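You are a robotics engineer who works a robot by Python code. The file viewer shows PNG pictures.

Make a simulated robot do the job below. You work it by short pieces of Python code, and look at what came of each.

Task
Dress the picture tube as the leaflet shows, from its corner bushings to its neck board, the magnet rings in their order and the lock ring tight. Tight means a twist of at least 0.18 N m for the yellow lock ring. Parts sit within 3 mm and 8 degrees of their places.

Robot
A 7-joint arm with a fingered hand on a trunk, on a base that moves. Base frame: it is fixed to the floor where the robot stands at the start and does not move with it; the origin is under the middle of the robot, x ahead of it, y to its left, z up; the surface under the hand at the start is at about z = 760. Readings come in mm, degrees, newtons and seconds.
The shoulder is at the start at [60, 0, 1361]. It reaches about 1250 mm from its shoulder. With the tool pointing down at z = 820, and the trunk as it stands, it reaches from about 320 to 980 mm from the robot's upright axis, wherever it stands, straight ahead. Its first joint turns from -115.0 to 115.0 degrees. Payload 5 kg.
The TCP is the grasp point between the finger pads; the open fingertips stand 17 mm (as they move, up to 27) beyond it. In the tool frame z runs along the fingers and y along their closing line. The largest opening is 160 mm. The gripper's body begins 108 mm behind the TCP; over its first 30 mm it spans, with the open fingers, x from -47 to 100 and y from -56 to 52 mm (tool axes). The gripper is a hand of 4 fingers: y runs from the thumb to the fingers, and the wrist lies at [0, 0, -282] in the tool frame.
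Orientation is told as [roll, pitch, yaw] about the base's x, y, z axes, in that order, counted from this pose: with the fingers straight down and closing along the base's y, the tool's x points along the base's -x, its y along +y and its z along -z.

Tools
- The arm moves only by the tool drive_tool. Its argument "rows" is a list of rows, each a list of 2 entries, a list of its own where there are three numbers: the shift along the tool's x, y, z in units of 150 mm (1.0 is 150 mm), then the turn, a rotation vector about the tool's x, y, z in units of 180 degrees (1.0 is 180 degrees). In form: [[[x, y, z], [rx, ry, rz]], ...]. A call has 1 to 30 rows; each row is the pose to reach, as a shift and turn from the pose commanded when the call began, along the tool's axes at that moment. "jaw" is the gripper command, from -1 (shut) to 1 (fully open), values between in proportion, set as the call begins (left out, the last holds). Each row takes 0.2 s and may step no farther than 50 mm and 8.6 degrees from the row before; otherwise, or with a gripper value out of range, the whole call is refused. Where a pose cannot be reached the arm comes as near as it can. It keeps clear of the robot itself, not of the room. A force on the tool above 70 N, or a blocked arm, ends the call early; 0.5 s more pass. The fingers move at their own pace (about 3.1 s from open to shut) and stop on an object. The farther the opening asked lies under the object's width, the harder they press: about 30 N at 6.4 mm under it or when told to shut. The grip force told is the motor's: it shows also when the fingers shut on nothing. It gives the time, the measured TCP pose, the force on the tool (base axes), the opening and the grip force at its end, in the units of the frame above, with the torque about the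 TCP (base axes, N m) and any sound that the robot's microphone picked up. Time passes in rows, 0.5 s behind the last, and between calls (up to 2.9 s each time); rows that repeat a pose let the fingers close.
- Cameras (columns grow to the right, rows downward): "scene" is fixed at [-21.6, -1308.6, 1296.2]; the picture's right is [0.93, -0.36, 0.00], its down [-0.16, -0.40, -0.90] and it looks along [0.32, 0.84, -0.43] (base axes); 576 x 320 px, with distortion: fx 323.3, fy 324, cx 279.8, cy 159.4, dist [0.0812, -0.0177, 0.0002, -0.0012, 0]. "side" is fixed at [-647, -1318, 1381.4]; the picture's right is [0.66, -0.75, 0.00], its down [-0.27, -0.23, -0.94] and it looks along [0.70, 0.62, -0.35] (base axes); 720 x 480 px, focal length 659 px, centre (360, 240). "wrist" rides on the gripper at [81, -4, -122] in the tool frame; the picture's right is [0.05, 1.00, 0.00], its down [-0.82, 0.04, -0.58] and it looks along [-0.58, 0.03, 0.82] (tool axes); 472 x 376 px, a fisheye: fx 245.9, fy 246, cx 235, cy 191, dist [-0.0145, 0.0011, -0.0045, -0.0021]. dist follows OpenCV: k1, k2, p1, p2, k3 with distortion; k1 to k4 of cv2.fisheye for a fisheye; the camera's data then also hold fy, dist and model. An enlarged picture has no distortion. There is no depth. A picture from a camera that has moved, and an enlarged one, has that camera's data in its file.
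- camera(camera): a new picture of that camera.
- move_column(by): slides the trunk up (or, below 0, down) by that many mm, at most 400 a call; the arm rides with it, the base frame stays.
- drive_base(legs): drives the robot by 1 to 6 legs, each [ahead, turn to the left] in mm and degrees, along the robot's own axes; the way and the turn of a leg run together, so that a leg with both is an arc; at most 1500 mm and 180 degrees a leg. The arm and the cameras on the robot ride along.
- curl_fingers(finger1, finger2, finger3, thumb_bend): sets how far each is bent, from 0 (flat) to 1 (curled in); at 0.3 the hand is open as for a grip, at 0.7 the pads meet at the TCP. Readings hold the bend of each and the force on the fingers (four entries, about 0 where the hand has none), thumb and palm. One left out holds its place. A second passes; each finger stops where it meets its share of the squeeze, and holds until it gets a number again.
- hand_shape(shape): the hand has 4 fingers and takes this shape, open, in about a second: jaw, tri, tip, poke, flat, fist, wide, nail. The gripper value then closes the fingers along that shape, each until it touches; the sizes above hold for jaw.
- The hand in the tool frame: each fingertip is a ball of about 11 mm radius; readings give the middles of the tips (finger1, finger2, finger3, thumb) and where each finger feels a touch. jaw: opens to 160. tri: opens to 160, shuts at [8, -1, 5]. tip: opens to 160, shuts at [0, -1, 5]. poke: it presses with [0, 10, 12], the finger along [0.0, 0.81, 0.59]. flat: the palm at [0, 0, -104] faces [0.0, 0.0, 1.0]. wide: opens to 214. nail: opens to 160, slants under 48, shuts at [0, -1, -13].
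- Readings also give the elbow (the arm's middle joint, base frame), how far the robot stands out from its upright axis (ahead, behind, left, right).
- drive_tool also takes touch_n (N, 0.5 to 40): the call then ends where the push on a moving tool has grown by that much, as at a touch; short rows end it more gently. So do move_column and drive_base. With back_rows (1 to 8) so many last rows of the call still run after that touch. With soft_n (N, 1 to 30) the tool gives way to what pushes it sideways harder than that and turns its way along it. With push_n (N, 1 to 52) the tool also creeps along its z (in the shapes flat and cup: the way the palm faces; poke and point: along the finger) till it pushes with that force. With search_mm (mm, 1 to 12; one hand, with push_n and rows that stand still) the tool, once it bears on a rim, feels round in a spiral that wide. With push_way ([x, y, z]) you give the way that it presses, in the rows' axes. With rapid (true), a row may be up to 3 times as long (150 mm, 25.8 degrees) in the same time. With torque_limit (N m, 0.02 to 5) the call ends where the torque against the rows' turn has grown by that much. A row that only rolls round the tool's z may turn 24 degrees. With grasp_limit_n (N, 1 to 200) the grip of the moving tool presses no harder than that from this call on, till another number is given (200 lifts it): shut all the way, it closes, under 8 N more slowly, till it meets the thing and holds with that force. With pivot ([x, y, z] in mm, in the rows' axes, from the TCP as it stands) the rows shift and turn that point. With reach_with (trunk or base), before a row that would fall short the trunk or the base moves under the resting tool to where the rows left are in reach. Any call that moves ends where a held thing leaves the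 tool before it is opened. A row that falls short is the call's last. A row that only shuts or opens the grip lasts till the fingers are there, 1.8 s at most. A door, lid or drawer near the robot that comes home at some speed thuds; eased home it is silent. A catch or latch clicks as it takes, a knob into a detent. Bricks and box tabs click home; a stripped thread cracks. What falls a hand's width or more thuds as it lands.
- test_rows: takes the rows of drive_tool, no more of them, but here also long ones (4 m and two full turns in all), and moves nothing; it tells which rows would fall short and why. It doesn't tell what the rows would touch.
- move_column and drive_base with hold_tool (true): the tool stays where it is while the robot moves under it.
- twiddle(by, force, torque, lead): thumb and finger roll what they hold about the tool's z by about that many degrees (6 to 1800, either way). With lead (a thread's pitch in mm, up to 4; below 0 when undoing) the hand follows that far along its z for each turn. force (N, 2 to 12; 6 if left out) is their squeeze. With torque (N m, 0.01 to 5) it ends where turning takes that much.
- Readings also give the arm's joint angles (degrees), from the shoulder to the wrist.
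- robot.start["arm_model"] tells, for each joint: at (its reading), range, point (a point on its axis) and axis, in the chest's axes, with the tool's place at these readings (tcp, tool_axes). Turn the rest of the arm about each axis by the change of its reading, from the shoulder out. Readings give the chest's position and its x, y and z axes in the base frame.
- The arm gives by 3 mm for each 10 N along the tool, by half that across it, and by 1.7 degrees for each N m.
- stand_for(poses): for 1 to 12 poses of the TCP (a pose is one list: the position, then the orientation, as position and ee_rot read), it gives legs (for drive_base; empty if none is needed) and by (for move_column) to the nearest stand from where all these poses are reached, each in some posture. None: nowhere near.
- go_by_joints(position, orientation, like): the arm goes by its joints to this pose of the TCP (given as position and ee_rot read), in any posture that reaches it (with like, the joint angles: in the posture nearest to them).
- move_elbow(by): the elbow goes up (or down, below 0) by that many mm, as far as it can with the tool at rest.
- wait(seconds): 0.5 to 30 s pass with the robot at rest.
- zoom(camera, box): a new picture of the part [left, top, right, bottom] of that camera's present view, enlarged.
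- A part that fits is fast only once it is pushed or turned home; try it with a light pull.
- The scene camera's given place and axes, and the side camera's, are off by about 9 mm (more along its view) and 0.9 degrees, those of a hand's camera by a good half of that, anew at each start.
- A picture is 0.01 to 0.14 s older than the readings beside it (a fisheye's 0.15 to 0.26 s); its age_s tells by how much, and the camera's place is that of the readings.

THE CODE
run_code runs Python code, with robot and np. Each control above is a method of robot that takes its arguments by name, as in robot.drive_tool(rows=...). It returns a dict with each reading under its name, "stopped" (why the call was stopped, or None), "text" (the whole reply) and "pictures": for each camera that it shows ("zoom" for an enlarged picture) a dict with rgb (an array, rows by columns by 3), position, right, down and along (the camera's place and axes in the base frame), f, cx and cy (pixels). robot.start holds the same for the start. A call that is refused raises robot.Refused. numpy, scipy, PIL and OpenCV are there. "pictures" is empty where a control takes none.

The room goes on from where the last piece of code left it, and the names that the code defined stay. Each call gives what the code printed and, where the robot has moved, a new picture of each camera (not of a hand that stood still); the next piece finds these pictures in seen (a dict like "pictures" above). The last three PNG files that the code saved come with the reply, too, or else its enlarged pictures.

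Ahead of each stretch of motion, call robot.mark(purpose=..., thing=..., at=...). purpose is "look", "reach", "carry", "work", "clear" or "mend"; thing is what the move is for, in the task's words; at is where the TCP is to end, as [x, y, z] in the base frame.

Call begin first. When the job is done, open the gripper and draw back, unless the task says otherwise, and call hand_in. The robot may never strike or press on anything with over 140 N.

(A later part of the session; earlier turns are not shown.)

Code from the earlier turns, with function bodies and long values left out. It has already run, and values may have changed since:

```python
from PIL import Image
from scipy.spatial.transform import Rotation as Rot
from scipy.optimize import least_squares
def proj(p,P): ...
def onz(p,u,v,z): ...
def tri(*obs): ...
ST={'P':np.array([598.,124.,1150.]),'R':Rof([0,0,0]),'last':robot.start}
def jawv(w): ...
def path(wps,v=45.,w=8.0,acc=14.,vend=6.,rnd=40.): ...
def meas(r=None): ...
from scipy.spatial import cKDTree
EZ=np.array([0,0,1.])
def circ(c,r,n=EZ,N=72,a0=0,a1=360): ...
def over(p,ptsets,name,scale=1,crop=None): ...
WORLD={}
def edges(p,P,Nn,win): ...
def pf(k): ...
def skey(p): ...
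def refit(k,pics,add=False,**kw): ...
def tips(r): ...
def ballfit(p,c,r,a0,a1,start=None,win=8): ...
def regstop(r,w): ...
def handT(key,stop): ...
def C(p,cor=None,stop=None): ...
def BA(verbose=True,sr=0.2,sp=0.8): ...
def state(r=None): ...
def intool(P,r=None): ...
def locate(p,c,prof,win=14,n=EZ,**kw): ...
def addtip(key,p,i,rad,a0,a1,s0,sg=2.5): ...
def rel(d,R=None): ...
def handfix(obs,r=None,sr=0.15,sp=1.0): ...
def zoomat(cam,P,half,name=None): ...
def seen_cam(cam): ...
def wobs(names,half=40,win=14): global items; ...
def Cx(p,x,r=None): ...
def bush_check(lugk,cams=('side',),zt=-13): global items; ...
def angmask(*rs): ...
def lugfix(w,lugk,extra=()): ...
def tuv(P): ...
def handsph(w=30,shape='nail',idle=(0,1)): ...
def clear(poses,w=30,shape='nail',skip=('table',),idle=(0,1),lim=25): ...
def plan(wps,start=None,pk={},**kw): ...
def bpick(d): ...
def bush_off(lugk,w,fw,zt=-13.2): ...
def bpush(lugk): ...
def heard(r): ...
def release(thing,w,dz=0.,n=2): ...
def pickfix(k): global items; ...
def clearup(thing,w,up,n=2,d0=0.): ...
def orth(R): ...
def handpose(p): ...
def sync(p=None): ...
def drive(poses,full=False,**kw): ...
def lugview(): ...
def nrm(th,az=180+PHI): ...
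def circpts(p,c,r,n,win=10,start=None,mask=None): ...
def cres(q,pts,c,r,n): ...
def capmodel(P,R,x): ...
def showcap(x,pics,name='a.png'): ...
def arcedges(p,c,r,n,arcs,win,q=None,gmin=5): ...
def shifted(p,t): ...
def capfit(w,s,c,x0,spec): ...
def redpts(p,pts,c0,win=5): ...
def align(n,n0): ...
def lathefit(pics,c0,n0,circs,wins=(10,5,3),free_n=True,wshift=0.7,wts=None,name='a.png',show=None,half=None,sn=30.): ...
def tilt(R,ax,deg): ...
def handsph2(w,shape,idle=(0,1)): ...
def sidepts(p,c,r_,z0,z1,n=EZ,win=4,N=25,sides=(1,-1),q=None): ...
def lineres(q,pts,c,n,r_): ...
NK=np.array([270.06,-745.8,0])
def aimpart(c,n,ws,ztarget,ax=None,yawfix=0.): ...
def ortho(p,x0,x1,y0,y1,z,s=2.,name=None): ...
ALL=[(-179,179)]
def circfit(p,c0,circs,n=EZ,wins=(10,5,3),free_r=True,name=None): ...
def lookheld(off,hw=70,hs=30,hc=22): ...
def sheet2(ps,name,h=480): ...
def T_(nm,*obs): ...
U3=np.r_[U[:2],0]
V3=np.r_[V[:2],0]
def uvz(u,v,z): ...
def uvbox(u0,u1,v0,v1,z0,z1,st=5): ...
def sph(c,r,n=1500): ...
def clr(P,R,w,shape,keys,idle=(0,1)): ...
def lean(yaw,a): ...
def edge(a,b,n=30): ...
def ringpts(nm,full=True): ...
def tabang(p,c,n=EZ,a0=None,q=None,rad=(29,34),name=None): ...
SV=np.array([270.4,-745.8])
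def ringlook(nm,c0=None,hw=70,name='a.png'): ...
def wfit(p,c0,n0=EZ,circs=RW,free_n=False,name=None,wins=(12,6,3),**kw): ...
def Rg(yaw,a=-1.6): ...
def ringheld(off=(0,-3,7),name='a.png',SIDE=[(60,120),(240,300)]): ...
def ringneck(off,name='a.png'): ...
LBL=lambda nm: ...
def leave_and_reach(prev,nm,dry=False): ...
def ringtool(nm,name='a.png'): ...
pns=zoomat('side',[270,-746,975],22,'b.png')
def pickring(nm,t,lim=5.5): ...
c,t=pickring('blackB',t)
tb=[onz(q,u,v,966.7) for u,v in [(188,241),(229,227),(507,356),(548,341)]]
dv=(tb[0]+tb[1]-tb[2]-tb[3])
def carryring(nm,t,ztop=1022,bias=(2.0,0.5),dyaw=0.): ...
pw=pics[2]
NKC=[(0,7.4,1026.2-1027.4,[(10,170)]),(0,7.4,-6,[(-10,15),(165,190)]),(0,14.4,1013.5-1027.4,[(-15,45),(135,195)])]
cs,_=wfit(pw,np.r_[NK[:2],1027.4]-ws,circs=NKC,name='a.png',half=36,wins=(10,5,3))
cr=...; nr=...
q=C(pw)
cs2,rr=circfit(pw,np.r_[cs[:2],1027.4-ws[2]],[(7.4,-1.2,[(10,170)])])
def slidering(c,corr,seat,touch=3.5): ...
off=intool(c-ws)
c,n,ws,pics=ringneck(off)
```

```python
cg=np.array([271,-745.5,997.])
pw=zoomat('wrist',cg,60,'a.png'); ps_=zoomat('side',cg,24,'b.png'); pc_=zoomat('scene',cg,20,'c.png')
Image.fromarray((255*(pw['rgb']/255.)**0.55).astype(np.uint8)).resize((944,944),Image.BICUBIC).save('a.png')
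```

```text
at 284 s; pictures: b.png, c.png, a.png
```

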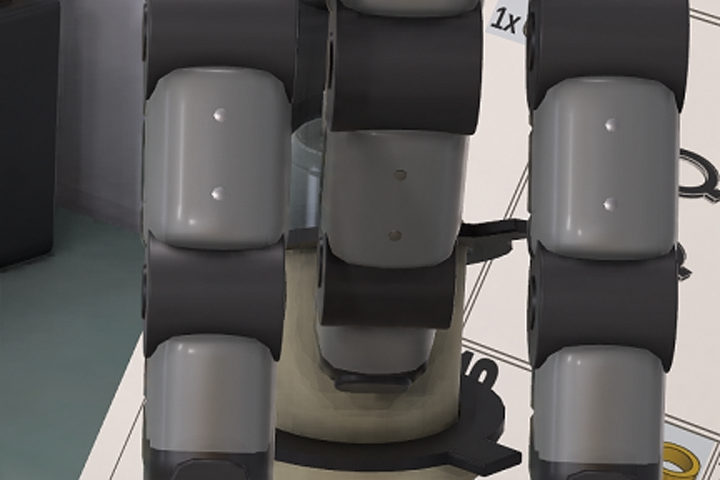

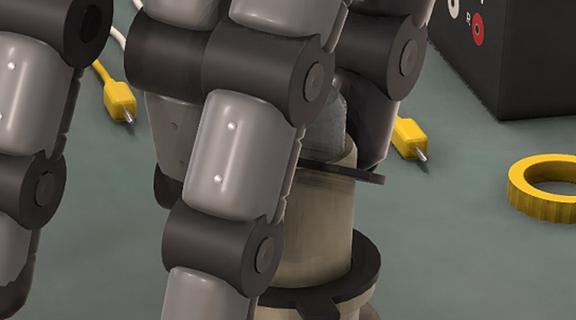

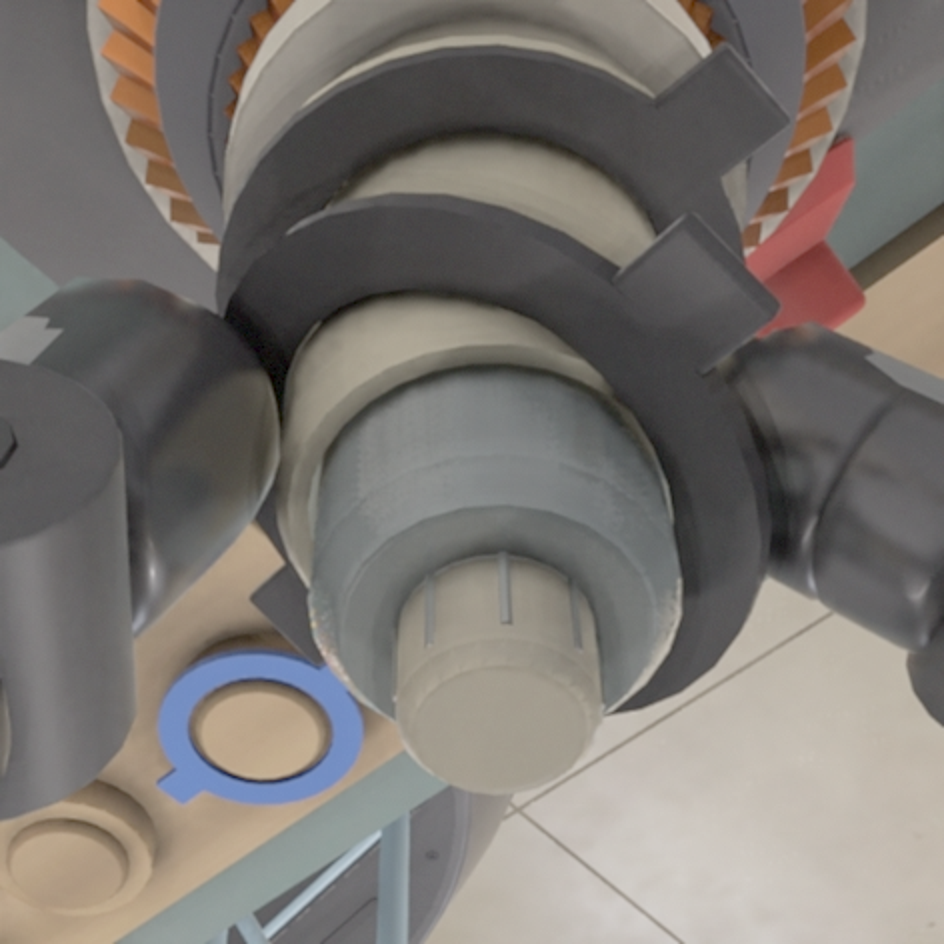

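```python
Pm,Rm=meas(); ey=Rm[:,1]; ex=Rm[:,0]
ws0=np.array([-1.5,-0.3,0])
q=shifted(pw,ws0)
# hand-picked edge points (944 px picture)
outer=np.array([(235,300),(300,228),(400,195),(500,208),(560,235),(605,272),(735,400),(765,480),(768,560),(745,630),(690,688),(625,710)])/2
inner=np.array([(300,345),(350,305),(420,292),(490,305),(560,345),(615,400),(655,460)])/2
qs=C(ps_); qc=C(pc_)
def res(y):
    n=np.array([y[3],y[4],1]); n/=np.linalg.norm(n); c=y[:3]
    r1=np.r_[cres(q,outer[5:],c,26,n),cres(q,outer[:5],c-n*1.2,26,n),cres(q,inner,c,18.55,n)]/3
    e=circ(c-n*1.2,26,n,N=720); r2=np.min(np.linalg.norm(proj(qc,e)-[385,180],axis=1))/3
    return np.r_[r1,r2]
s=least_squares(res,[271,-745,995,0.35,0.25]); y=s.x; n=np.array([y[3],y[4],1]); n/=np.linalg.norm(n); c=y[:3]
print(c,n,np.degrees(np.arccos(n[2])),np.degrees(np.arctan2(n[1],n[0])),s.fun.round(1),intool(c-ws0))
qq=dict(q); qq['rgb']=(255*(pw['rgb']/255.)**0.55).astype(np.uint8)
E=[circ(c,26,n),circ(c,18.55,n),circ(np.r_[SV,1002.3],17),circ(np.r_[SV,1002.3],15.2)]
over(qq,E,'a.png',2); over(pc_,E,'b.png',1.5); over(ps_,E,'c.png',1)
print(tabang(pw,c,n,q=q))
```

```text
[ 268.96 -745.94  998.41] [0.31 0.32 0.89] 26.815225773693967 45.89991090717777 [-0.3 -1.5 -0.9 -0.1  0.2  0.1  0.6  0.7  0.7 -0.4 -0.7 -0.2 -0.1  0.4  0.5  0.5  1.1  1.7  1.4  2.3] [-0.72 -1.75 -0.76]
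[(np.float64(65.9), np.float64(11.5)), (np.float64(14.5), np.float64(14.5))]
at 284 s; pictures: a.png, b.png, c.png
```

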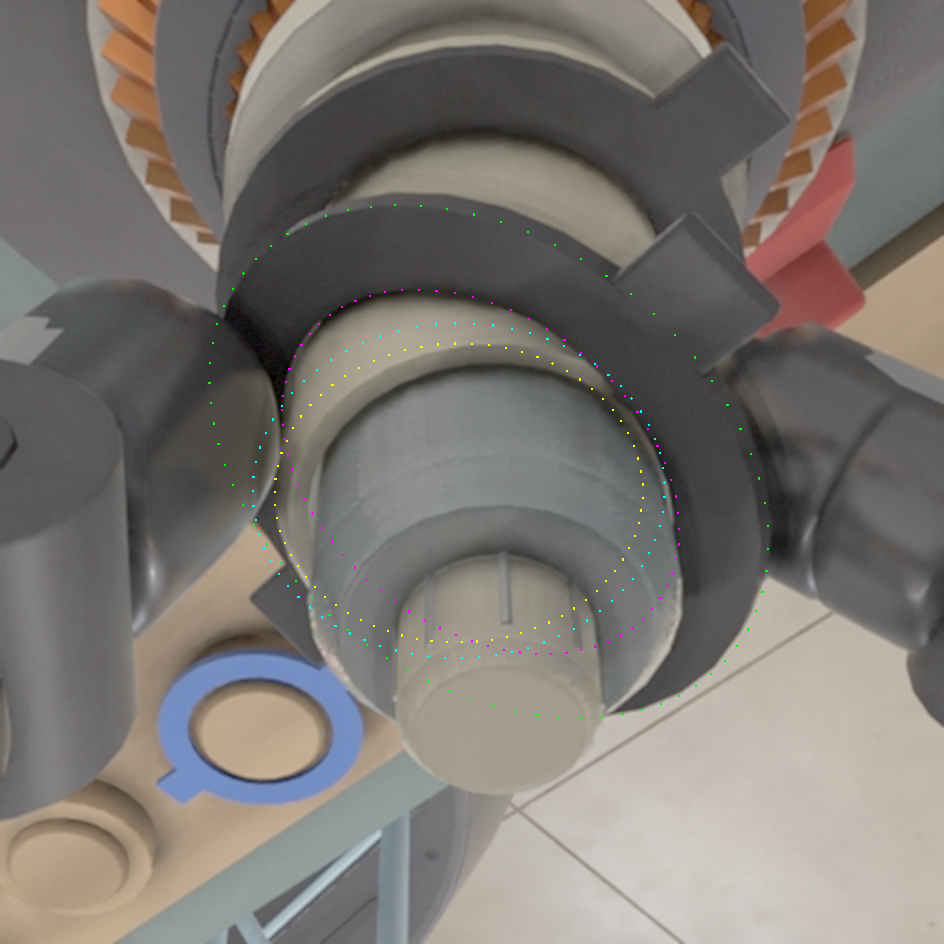

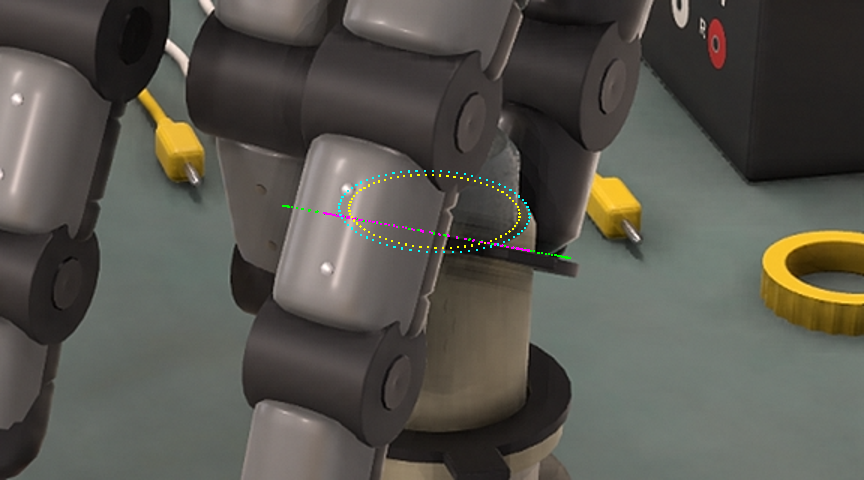

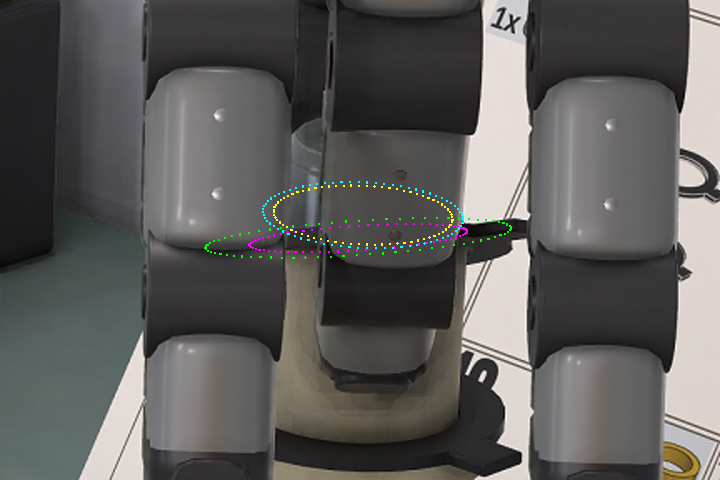

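```python
robot.mark(purpose='mend',thing='black magnet ring',at=ST['P'].round().tolist())
r=drive([rel([0,0,0])]*2,jaw=jawv(66)); state()
sync(); cg=np.array([271,-745.5,988.])
pw=zoomat('wrist',cg,60); ps_=zoomat('side',cg,24,'b.png'); pc_=zoomat('scene',cg,20,'c.png')
def bright(p,name,g=0.55,s=2): Image.fromarray((255*(p['rgb']/255.)**g).astype(np.uint8)).resize((p['rgb'].shape[1]*s,p['rgb'].shape[0]*s),Image.BICUBIC).save(name)
bright(pw,'a.png')
```

```text
t 285.7 pos [272.5, -745.8, 996.9] rot [0.5, -0.3, 125.6] F [0.3, 0.6, 0.1] T [-0.01, -0.02, -0.02] w 65.1 g 0.1 | stopped: None
['mean force: [-0.11, -0.02, 0.47]']
   meas-cmd [-0.75 -0.94 -0.12]
bend [0.02, 0.54, 0.02, 0.54] ff [0.1, 0.0, 0.0, 0.0, 0.0, 0.1] tips [[30.3, 124.2, -15.3], [-0.4, 42.1, 5.9], [-30.7, 124.4, -14.9], [0.0, -45.6, 3.8]] cmd [ 273.25 -744.86  997.02] [  0.5   0.  125.6]
at 286 s; pictures: scene, wrist, side, b.png, c.png, a.png
```

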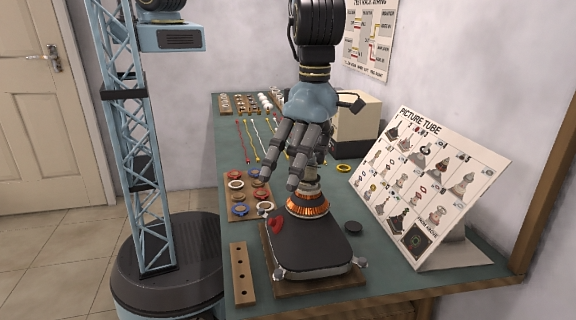

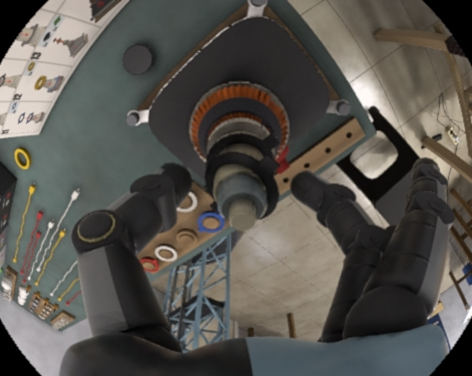

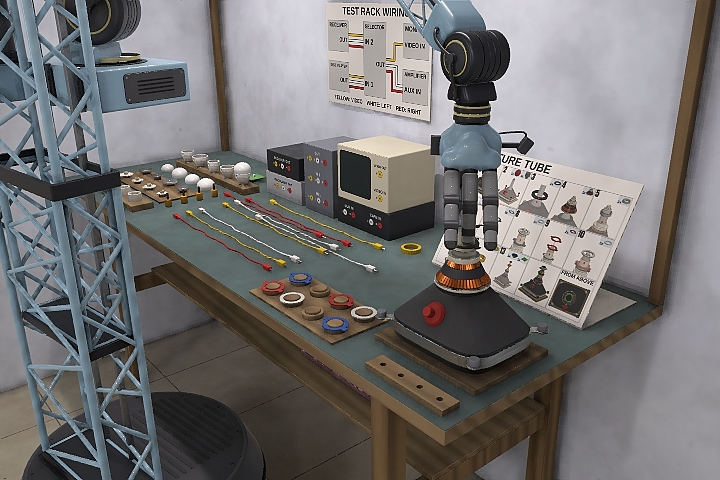

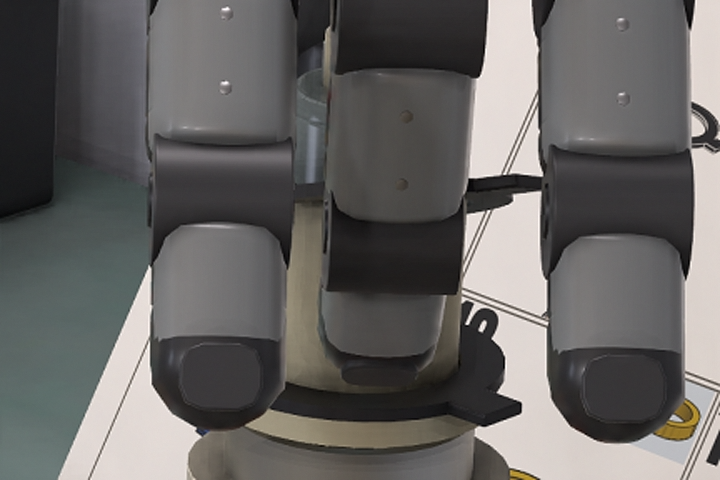

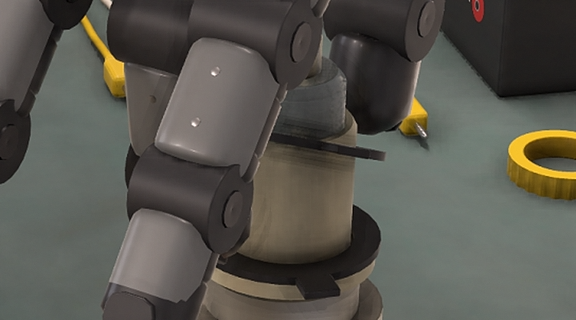

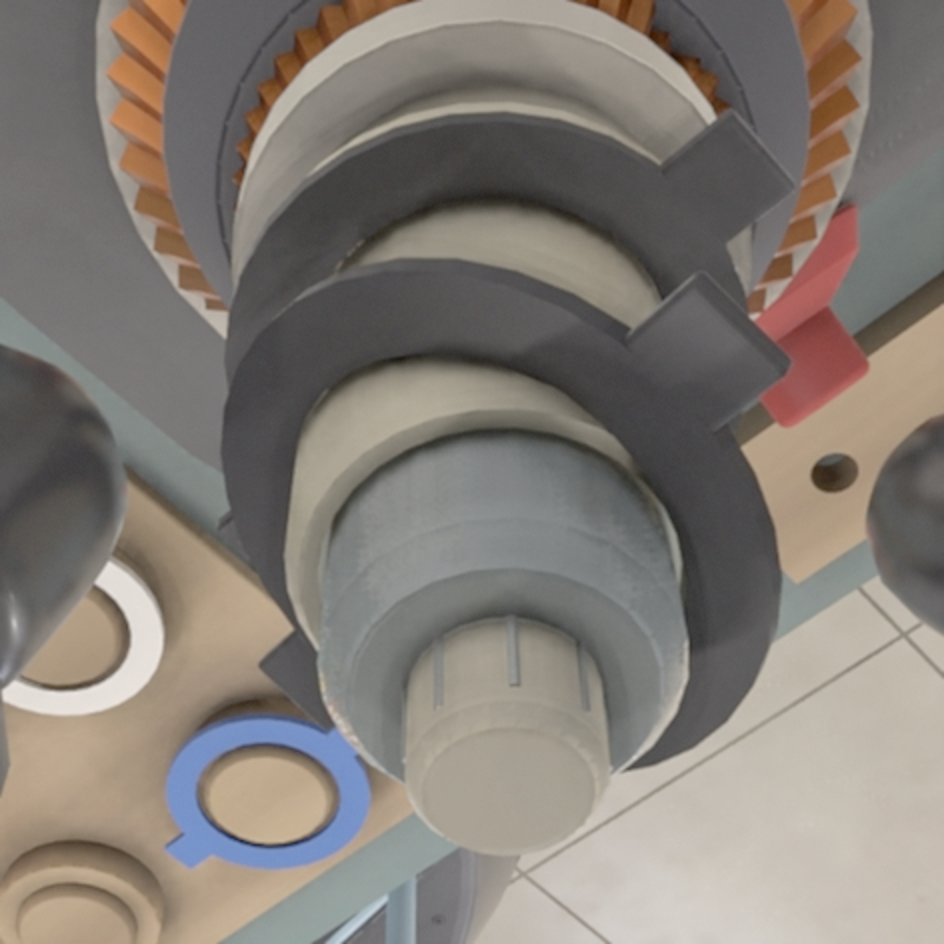

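```python
Pm,Rm=meas(); q=C(pw)
# the neck in the hand's own frame: stub, neck, sleeve top, lower ring
AX=[(0,7.7,1026.2-1002.3,[(10,170)]),(0,14.4,1013.5-1002.3,[(-15,30),(150,195)]),(0,15.2,0,[(200,330)]),(0,26.05,966.7-1002.3,[(225,300)])]
cs,_=wfit(pw,np.r_[SV,1002.3]+[-0.6,-1.2,0],circs=AX,name='b.png',half=40,wins=(10,5,3)); print('sleeve top in hand frame',cs,intool(cs))
outer=np.array([(222,450),(240,365),(745,480),(778,570),(765,670),(710,738),(640,768),(262,560)])/2
outb=np.array([(300,292),(400,260),(500,270),(600,315)])/2
inner=np.array([(287,500),(305,425),(350,375),(430,357),(520,372),(600,425),(660,495)])/2
def res(y):
    n=np.array([y[3],y[4],1]); n/=np.linalg.norm(n); c=y[:3]
    return np.r_[cres(q,outer,c,26,n),cres(q,outb,c-n*2.4,26,n),cres(q,inner,c,18.55,n),(c[:2]-cs[:2])*0.5]
s=least_squares(res,[271,-745,995,0.35,0.25]); y=s.x; n=np.array([y[3],y[4],1]); n/=np.linalg.norm(n); c=y[:3]
print(c,n,np.degrees(np.arccos(n[2])),np.degrees(np.arctan2(n[1],n[0])),s.fun.round(1),intool(c))
dl=np.r_[n[:2]/np.linalg.norm(n[:2])*n[2],-np.linalg.norm(n[:2])]; print('low rim',c+26*dl,intool(c+26*dl),'high',intool(c-26*dl))
rim=circ(c,26,n,N=360); t=np.array([intool(p) for p in rim]); i=np.argmin(np.abs(t[:,0]-intool(cs)[0])+(t[:,1]>0)*99); print('rim at thumb',t[i])
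qq=dict(q); qq['rgb']=(255*(pw['rgb']/255.)**0.55).astype(np.uint8); over(qq,[circ(c,26,n),circ(c,18.55,n)],'a.png',2); print(tabang(pw,c,n))
```

```text
sleeve top in hand frame [ 269.46 -746.94 1003.72] [-0.4  -0.21 -6.16]
[ 270.2  -746.11  997.77] [0.28 0.35 0.89] 26.80837720506495 51.152248574188796 [ 0.2  1.2 -0.8 -0.9  1.   0.2 -1.1  3.  -0.7  0.1  0.3  2.  -4.9  0.6  0.3  0.3 -2.2 -0.3  0.1  0.4  0.4] [-0.63 -1.34 -0.22]
low rim [ 284.75 -728.04  986.05] [ -6.84 -23.78  11.34] high [  5.59  21.1  -11.79]
rim at thumb [ -0.18 -24.83  10.91]
[(np.float64(59.4), np.float64(-5.0)), (np.float64(33.5), np.float64(9.5))]
at 286 s; pictures: b.png, a.png
```

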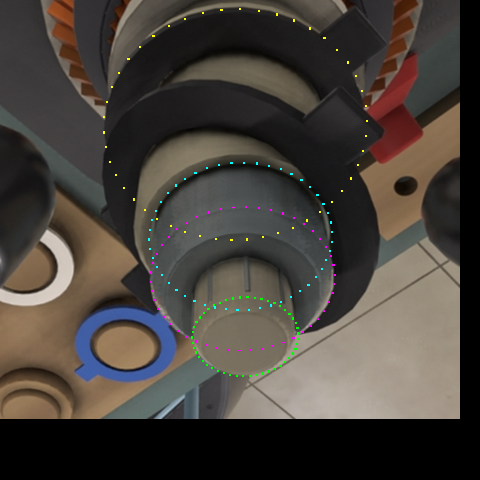

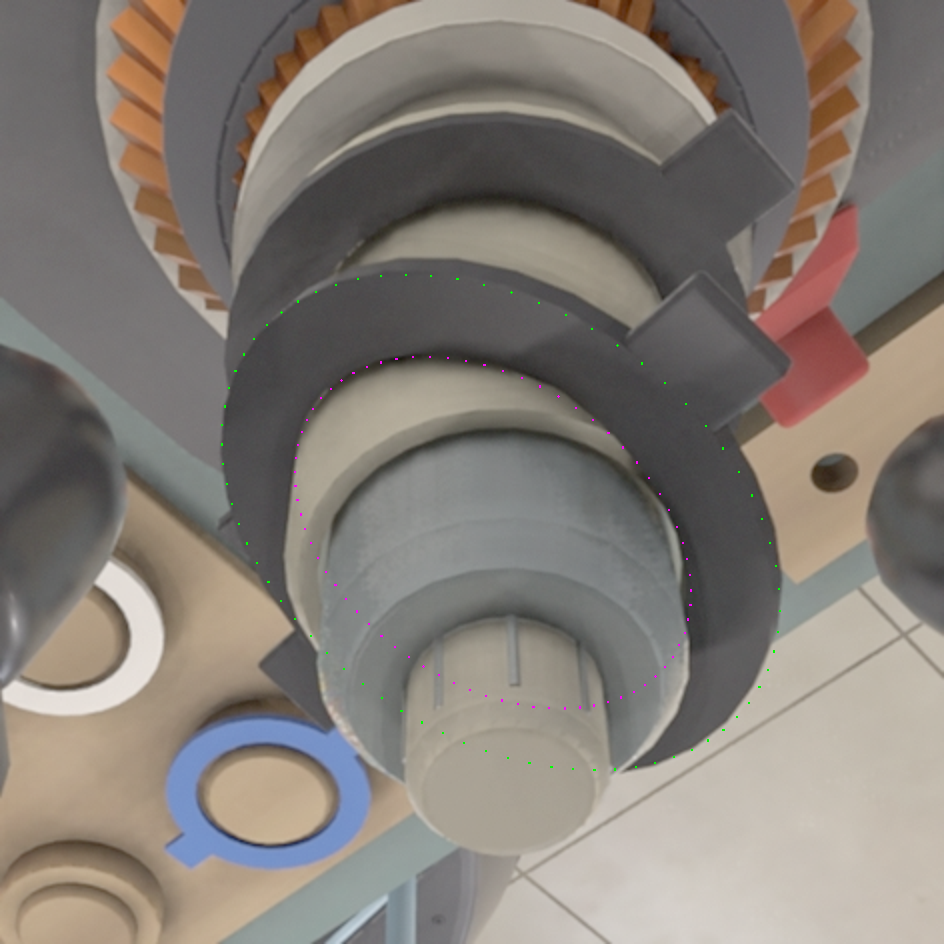

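```python
d=Rm@np.array([-2.0,2.0,0]); P1=ST['P']+np.r_[d[:2],-16]
robot.mark(purpose='mend',thing='black magnet ring',at=(P1+[0,0,11]).round().tolist())
r=drive([(ST['P']*0.6+P1*0.4,ST['R']),(ST['P']*0.2+P1*0.8,ST['R']),(P1,ST['R'])])
r=drive([(P1,ST['R'])]*3+[(P1+[0,0,2.0*(i+1)],ST['R']) for i in range(6)],jaw=jawv(39)); state(); print(r['touch'])
sync(); pw=zoomat('wrist',cg,60); ps_=zoomat('side',cg,24,'b.png'); pc_=zoomat('scene',cg,20,'c.png'); bright(pw,'a.png')
```

```text
t 286.8 pos [268.5, -746.5, 981.7] rot [0.5, -0.2, 125.6] F [0.5, -0.3, -0.1] T [0.01, 0.03, -0.02] w 65.4 g 0.1 | stopped: None
   meas-cmd [-1.96 -2.11  0.68]
t 289.7 pos [269.5, -744.0, 982.9] rot [0.5, -0.3, 125.6] F [0.5, 1.3, -0.5] T [-0.01, 0.02, -0.01] w 38.6 g 0.1 | stopped: stopped in row 7: the held thing left the tool; the commanded pose is now the measured one
   meas-cmd [0. 0. 0.]
bend [0.01, 0.6, 0.03, 0.61] ff [0.1, 0.0, 0.0, 0.1, 1.6, 0.0] tips [[30.1, 124.6, -15.2], [-0.4, 31.1, 7.1], [-30.5, 123.8, -14.3], [-0.3, -33.6, 4.7]] cmd [ 269.5 -744.   982.9] [  0.5  -0.3 125.6]
[None, None, None, [1.9, -25.3, -2.6]]
at 290 s; pictures: scene, wrist, side, b.png, c.png, a.png
```

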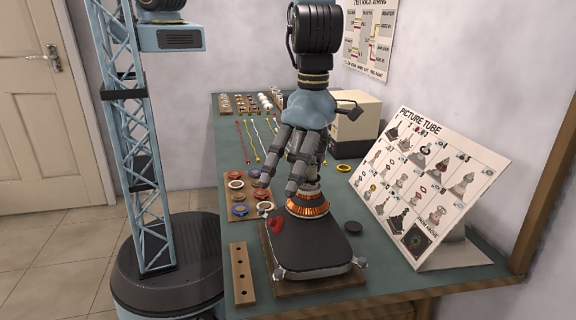

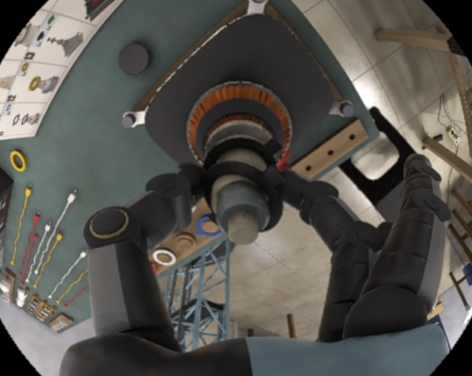

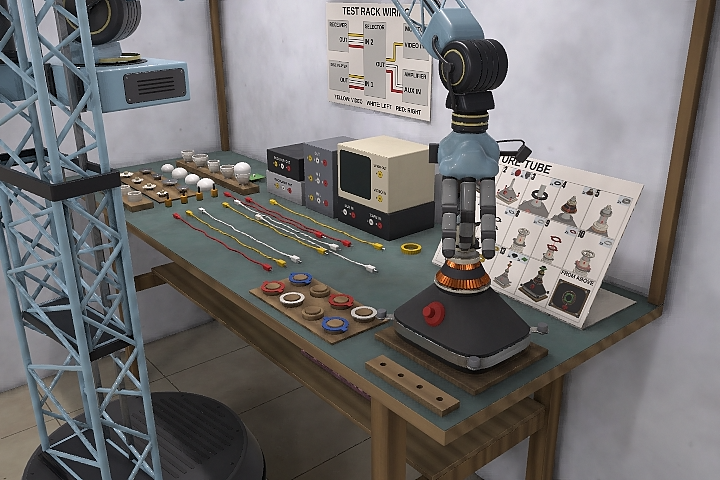

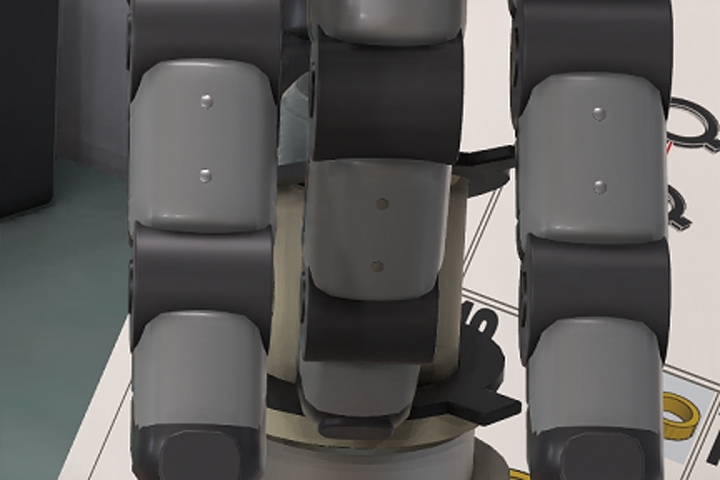

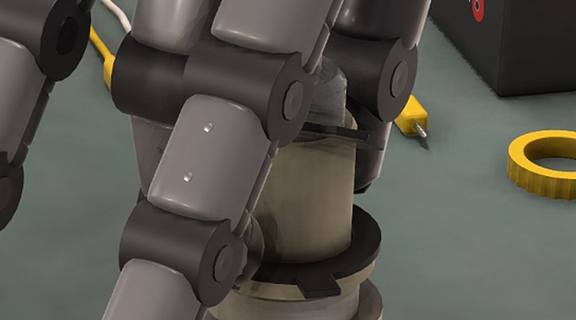

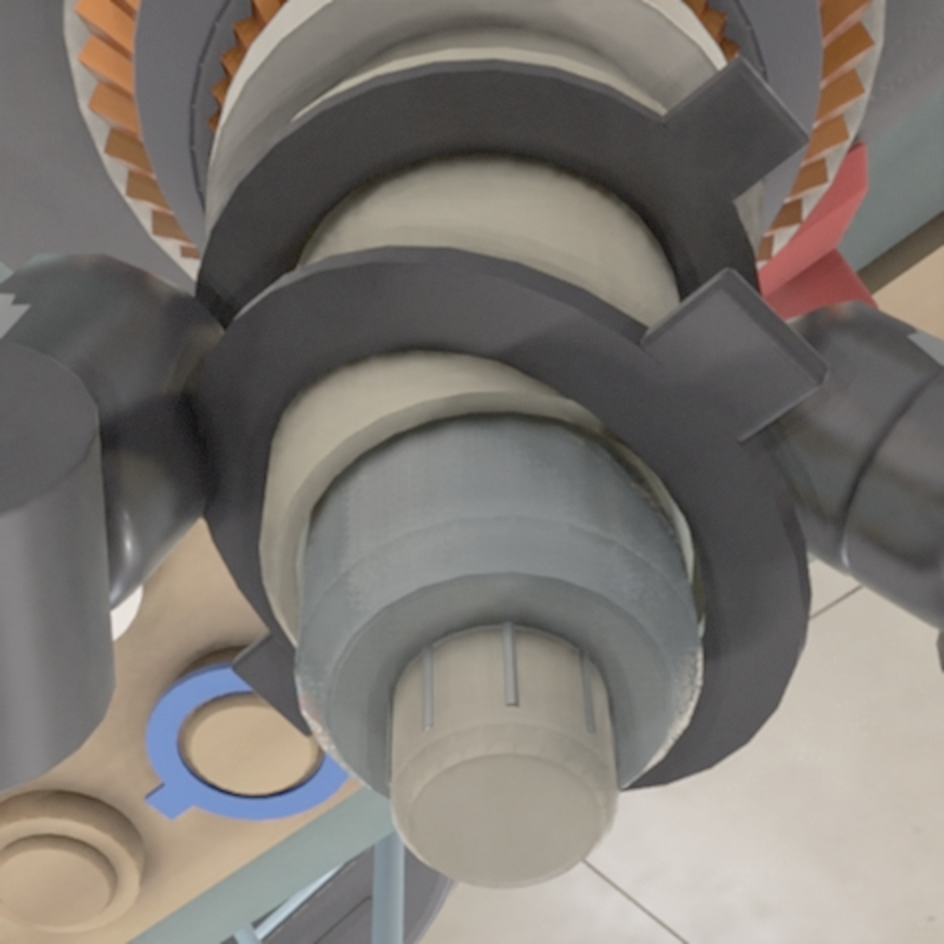

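```python
Pm,Rm=meas(); ST['R']=Rg(-234.4,-0.5); out=-Rm[:,1]*[1,1,0]; P0=ST['P'].copy()
r=drive([(P0+out*0.7+[0,0,0.7],ST['R']),(P0+out*1.3+[0,0,1.8],ST['R']),(P0+out*1.5+[0,0,3.5],ST['R'])]); state(); print(r['touch'])
def look3(cg=np.array([271,-745.5,988.])):
    global pw,ps_,pc_
    sync(); pw=zoomat('wrist',cg,60); ps_=zoomat('side',cg,24); pc_=zoomat('scene',cg,20)
    f=lambda p:{'rgb':(255*(p['rgb']/255.)**0.6).astype(np.uint8)}
    sheet2([f(pw),f(ps_),f(pc_)],'a.png',440)
look3()
```

```text
t 290.6 pos [271.3, -741.7, 986.2] rot [0.5, -0.2, 125.6] F [1.0, 1.3, -0.4] T [-0.02, 0.01, 0.0] w 40.0 g 0.1 | stopped: None
   meas-cmd [ 0.58  1.43 -0.2 ]
bend [0.02, 0.6, 0.02, 0.6] ff [0.0, 0.1, 0.1, 0.0, 1.2, 0.0] tips [[29.6, 123.2, -12.9], [-0.4, 30.1, 6.5], [-29.6, 123.7, -14.9], [0.2, -31.1, 4.6]] cmd [ 270.72 -743.13  986.4 ] [  0.5   0.  125.6]
[None, None, None, [1.4, -22.7, -2.2]]
at 291 s; pictures: scene, wrist, side, a.png
```

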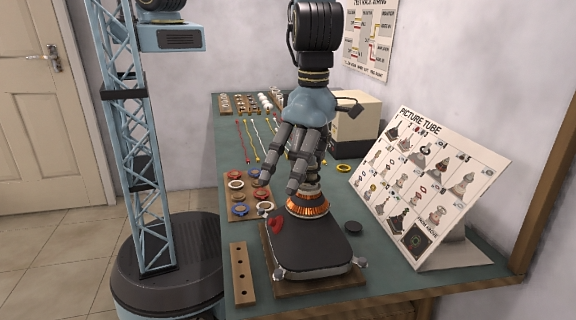

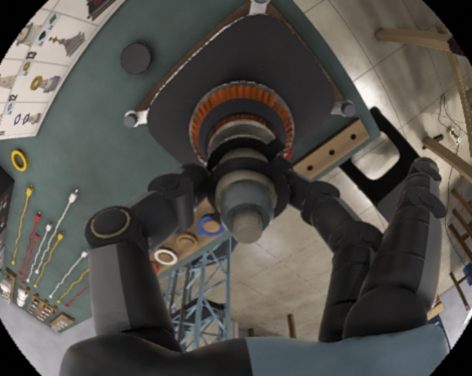

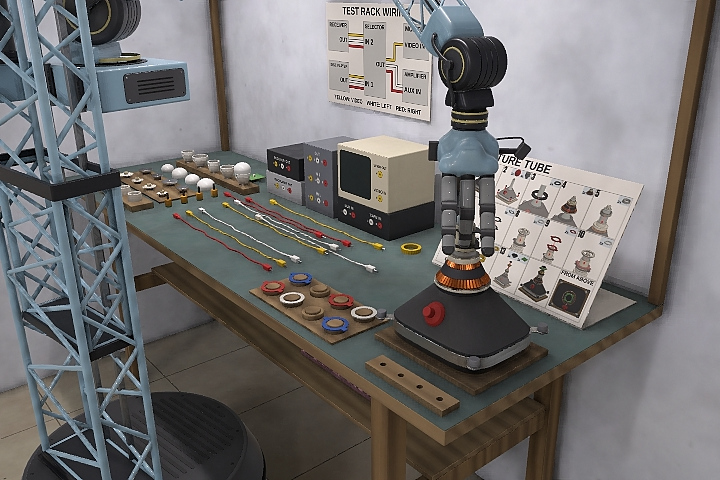

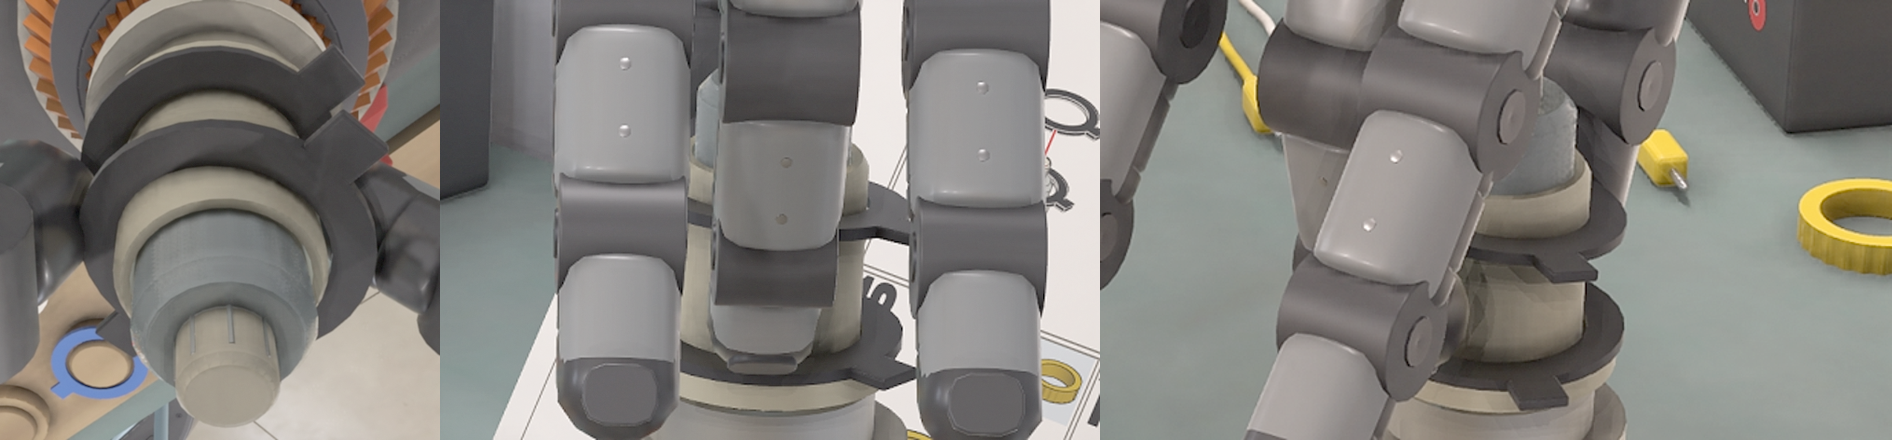

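```python
def stackfit(pw,ztop,name='b.png',lower=None):
    """axis and top ring in the hand's own frame"""
    AX=[(0,7.7,1026.2-1002.3,[(10,170)]),(0,14.4,1013.5-1002.3,[(-15,30),(150,195)]),(0,15.2,0,[(200,330)])]
    cs,_=wfit(pw,np.r_[SV,1002.3],circs=AX,name=None,wins=(12,6,3))
    return cs
cs=stackfit(pw,0); print(cs,intool(cs))
best=None
for z0 in (986,989,992):
    c,n=wfit(pw,np.r_[cs[:2],z0],EZ,circs=[(0,26.05,0,[(-20,40),(150,215)]),(0,26.05,-2.4,[(225,290)]),(0,18.55,0,[(200,340)])],free_n=True,wins=(10,5,3),name='b.png',half=42,show=[(26.05,0),(18.55,0)]); print(c,n,tabang(pw,c,n))
print(tabang(pw,np.r_[cs[:2]+[0.5,0.4],cs[2]-35.6]))
```

```text
[ 270.48 -745.01 1005.39] [  1.38   1.83 -17.38]
[ 274.55 -750.42  988.  ] [-0.14  0.27  0.95] [(np.float64(20.8), np.float64(14.0)), (np.float64(40.5), np.float64(16.5))]
[ 270.31 -748.32  991.78] [ 0.41 -0.65  0.63] [(np.float64(37.5), np.float64(-9.5)), (np.float64(29.0), np.float64(1.5))]
[ 280.29 -754.66 1023.02] [0.65 0.15 0.75] [(np.float64(46.0), np.float64(21.5)), (np.float64(19.7), np.float64(-3.5))]
[(np.float64(16.3), np.float64(16.0)), (np.float64(60.0), np.float64(1.0))]
at 291 s; pictures: b.png
```

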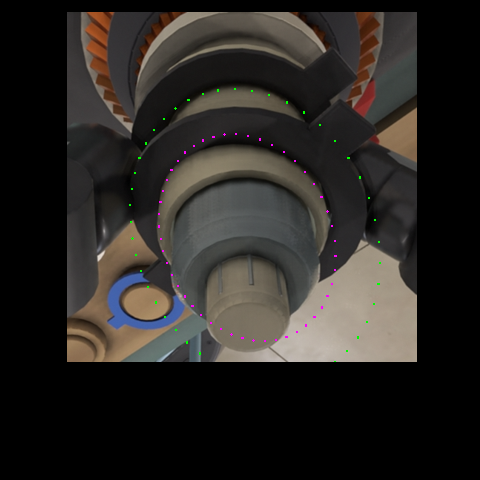

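```python
bright(pw,'a.png'); pc_=zoomat('scene',[271,-760,980],14); bright(pc_,'b.png',0.7); ps_=zoomat('side',[271,-760,980],18); bright(ps_,'c.png',0.7,1)
```

```text
at 291 s; pictures: a.png, b.png, c.png
```

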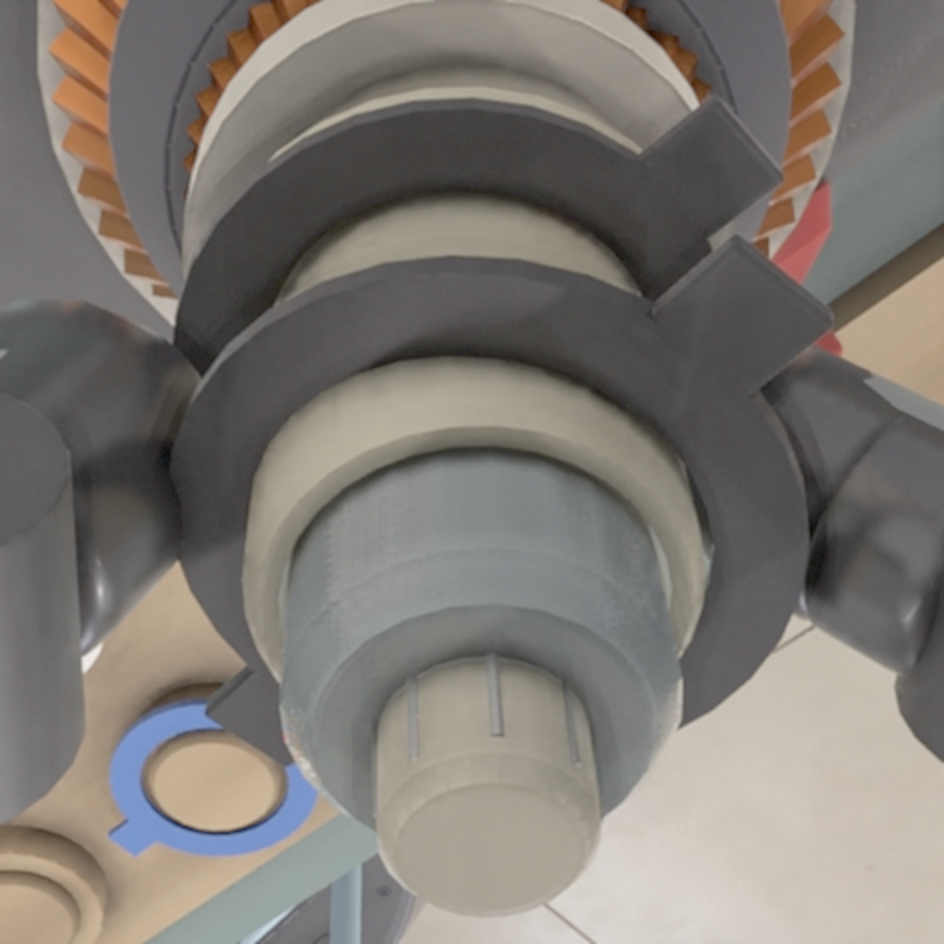

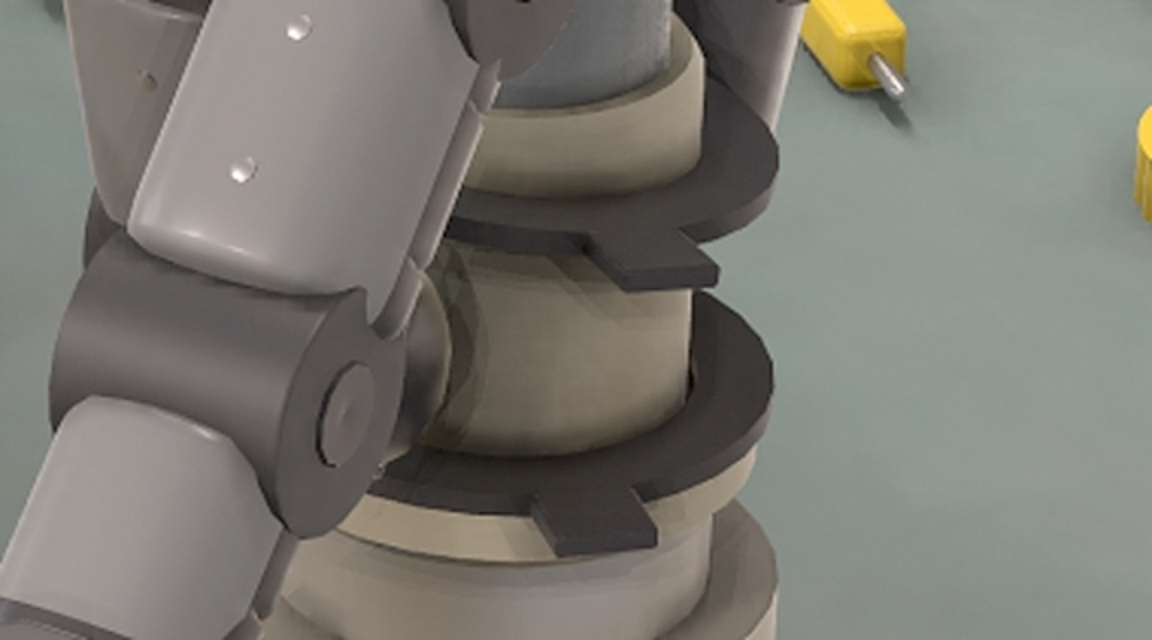

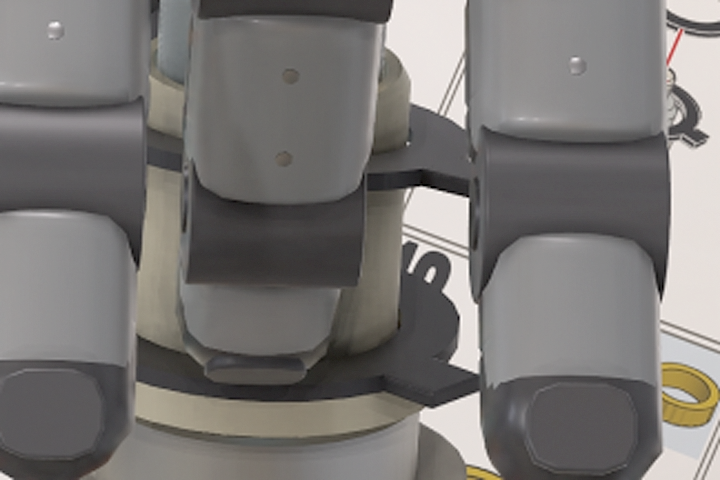

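```python
qc=C(pc_); qw=shifted(pw,np.r_[SV-cs[:2],1002.3-cs[2]]*[1,1,0.3])
def ang(P,c=np.array([270.8,-745.4])):
    d=np.r_[P[:2]-c,0]; a=np.degrees(np.arctan2(-d@U3,d@V3)); return round((a+90)%180-90,1),round(np.linalg.norm(d),1)
for nm,w_,c_ in (('upper',[(737,240),(830,320)],[(718,267),(623,275)]),('lower',[(716,98),(780,178)],[(655,530),(558,540)])):
    Ps=[tri((qw,a[0]/2,a[1]/2),(qc,b[0]/2,b[1]/2)) for a,b in zip(w_,c_)]; M=(Ps[0][0]+Ps[1][0])/2; print(nm,Ps,ang(M))
far=(onz(qw,207/2,712/2,989)+onz(qw,285/2,765/2,989))/2; print(far,ang(far))
```

```text
upper [(array([ 273.64, -779.71,  994.72]), [1.7, 1.7]), (array([ 264.07, -779.6 ,  995.69]), [1.7, 1.7])] (np.float64(6.1), np.float64(34.3))
lower [(array([ 270.04, -779.87,  967.33]), [0.3, 0.3]), (array([ 260.7 , -778.26,  967.45]), [0.5, 0.5])] (np.float64(0.2), np.float64(34.1))
[ 268.61 -712.16  989.  ] (np.float64(13.2), np.float64(33.3))
at 291 s; pictures: none, as the robot has not moved
```

```python
def about(P,R,deg,ax=SV):
    Q=Rot.from_euler('z',deg,degrees=True).as_matrix(); A=np.r_[ax[:2],0]; return A+Q@(P-A),Q@R
ax=ST['P'][:2]+(meas()[1]@np.array([1.4,1.8,0]))[:2]
ps=[]
for i in range(1,5):
    p_,R_=about(ST['P'],ST['R'],-7.0*i/4,ax); ps.append((p_+[0,0,-0.8*i],R_))
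r=drive(ps); state(); print(r['touch'])
r=drive([rel([0,0,0])]*2,jaw=jawv(62)); state()
look3(); bright(pw,'b.png')
```

```text
t 291.9 pos [271.4, -743.1, 983.0] rot [0.5, -0.2, 118.8] F [0.6, 1.3, 0.2] T [0.01, -0.02, 0.03] w 39.5 g 0.2 | stopped: None
   meas-cmd [ 0.42  0.12 -0.2 ]
bend [0.02, 0.6, 0.02, 0.6] ff [0.0, 0.0, 0.0, 0.0, 0.9, 0.1] tips [[29.6, 123.2, -12.9], [-0.4, 30.1, 6.5], [-29.6, 123.7, -14.9], [0.5, -31.6, 4.0]] cmd [ 270.98 -743.22  983.2 ] [  0.5   0.  118.6]
[None, None, None, [2.1, -22.1, -3.6]]
t 293.0 pos [271.5, -743.3, 982.9] rot [0.5, -0.2, 118.8] F [0.3, -0.8, -0.1] T [-0.03, -0.02, 0.0] w 61.7 g 0.0 | stopped: None
['mean force: [0.16, 0.34, -0.11]']
   meas-cmd [ 0.52 -0.08 -0.3 ]
bend [0.02, 0.55, 0.02, 0.55] ff [0.0, 0.0, 0.0, 0.0, 0.0, 0.0] tips [[29.6, 123.2, -12.9], [0.1, 40.8, 6.0], [-29.6, 123.7, -14.9], [0.1, -44.9, 3.8]] cmd [ 270.98 -743.22  983.2 ] [  0.5   0.  118.6]
at 293 s; pictures: scene, wrist, side, a.png, b.png
```

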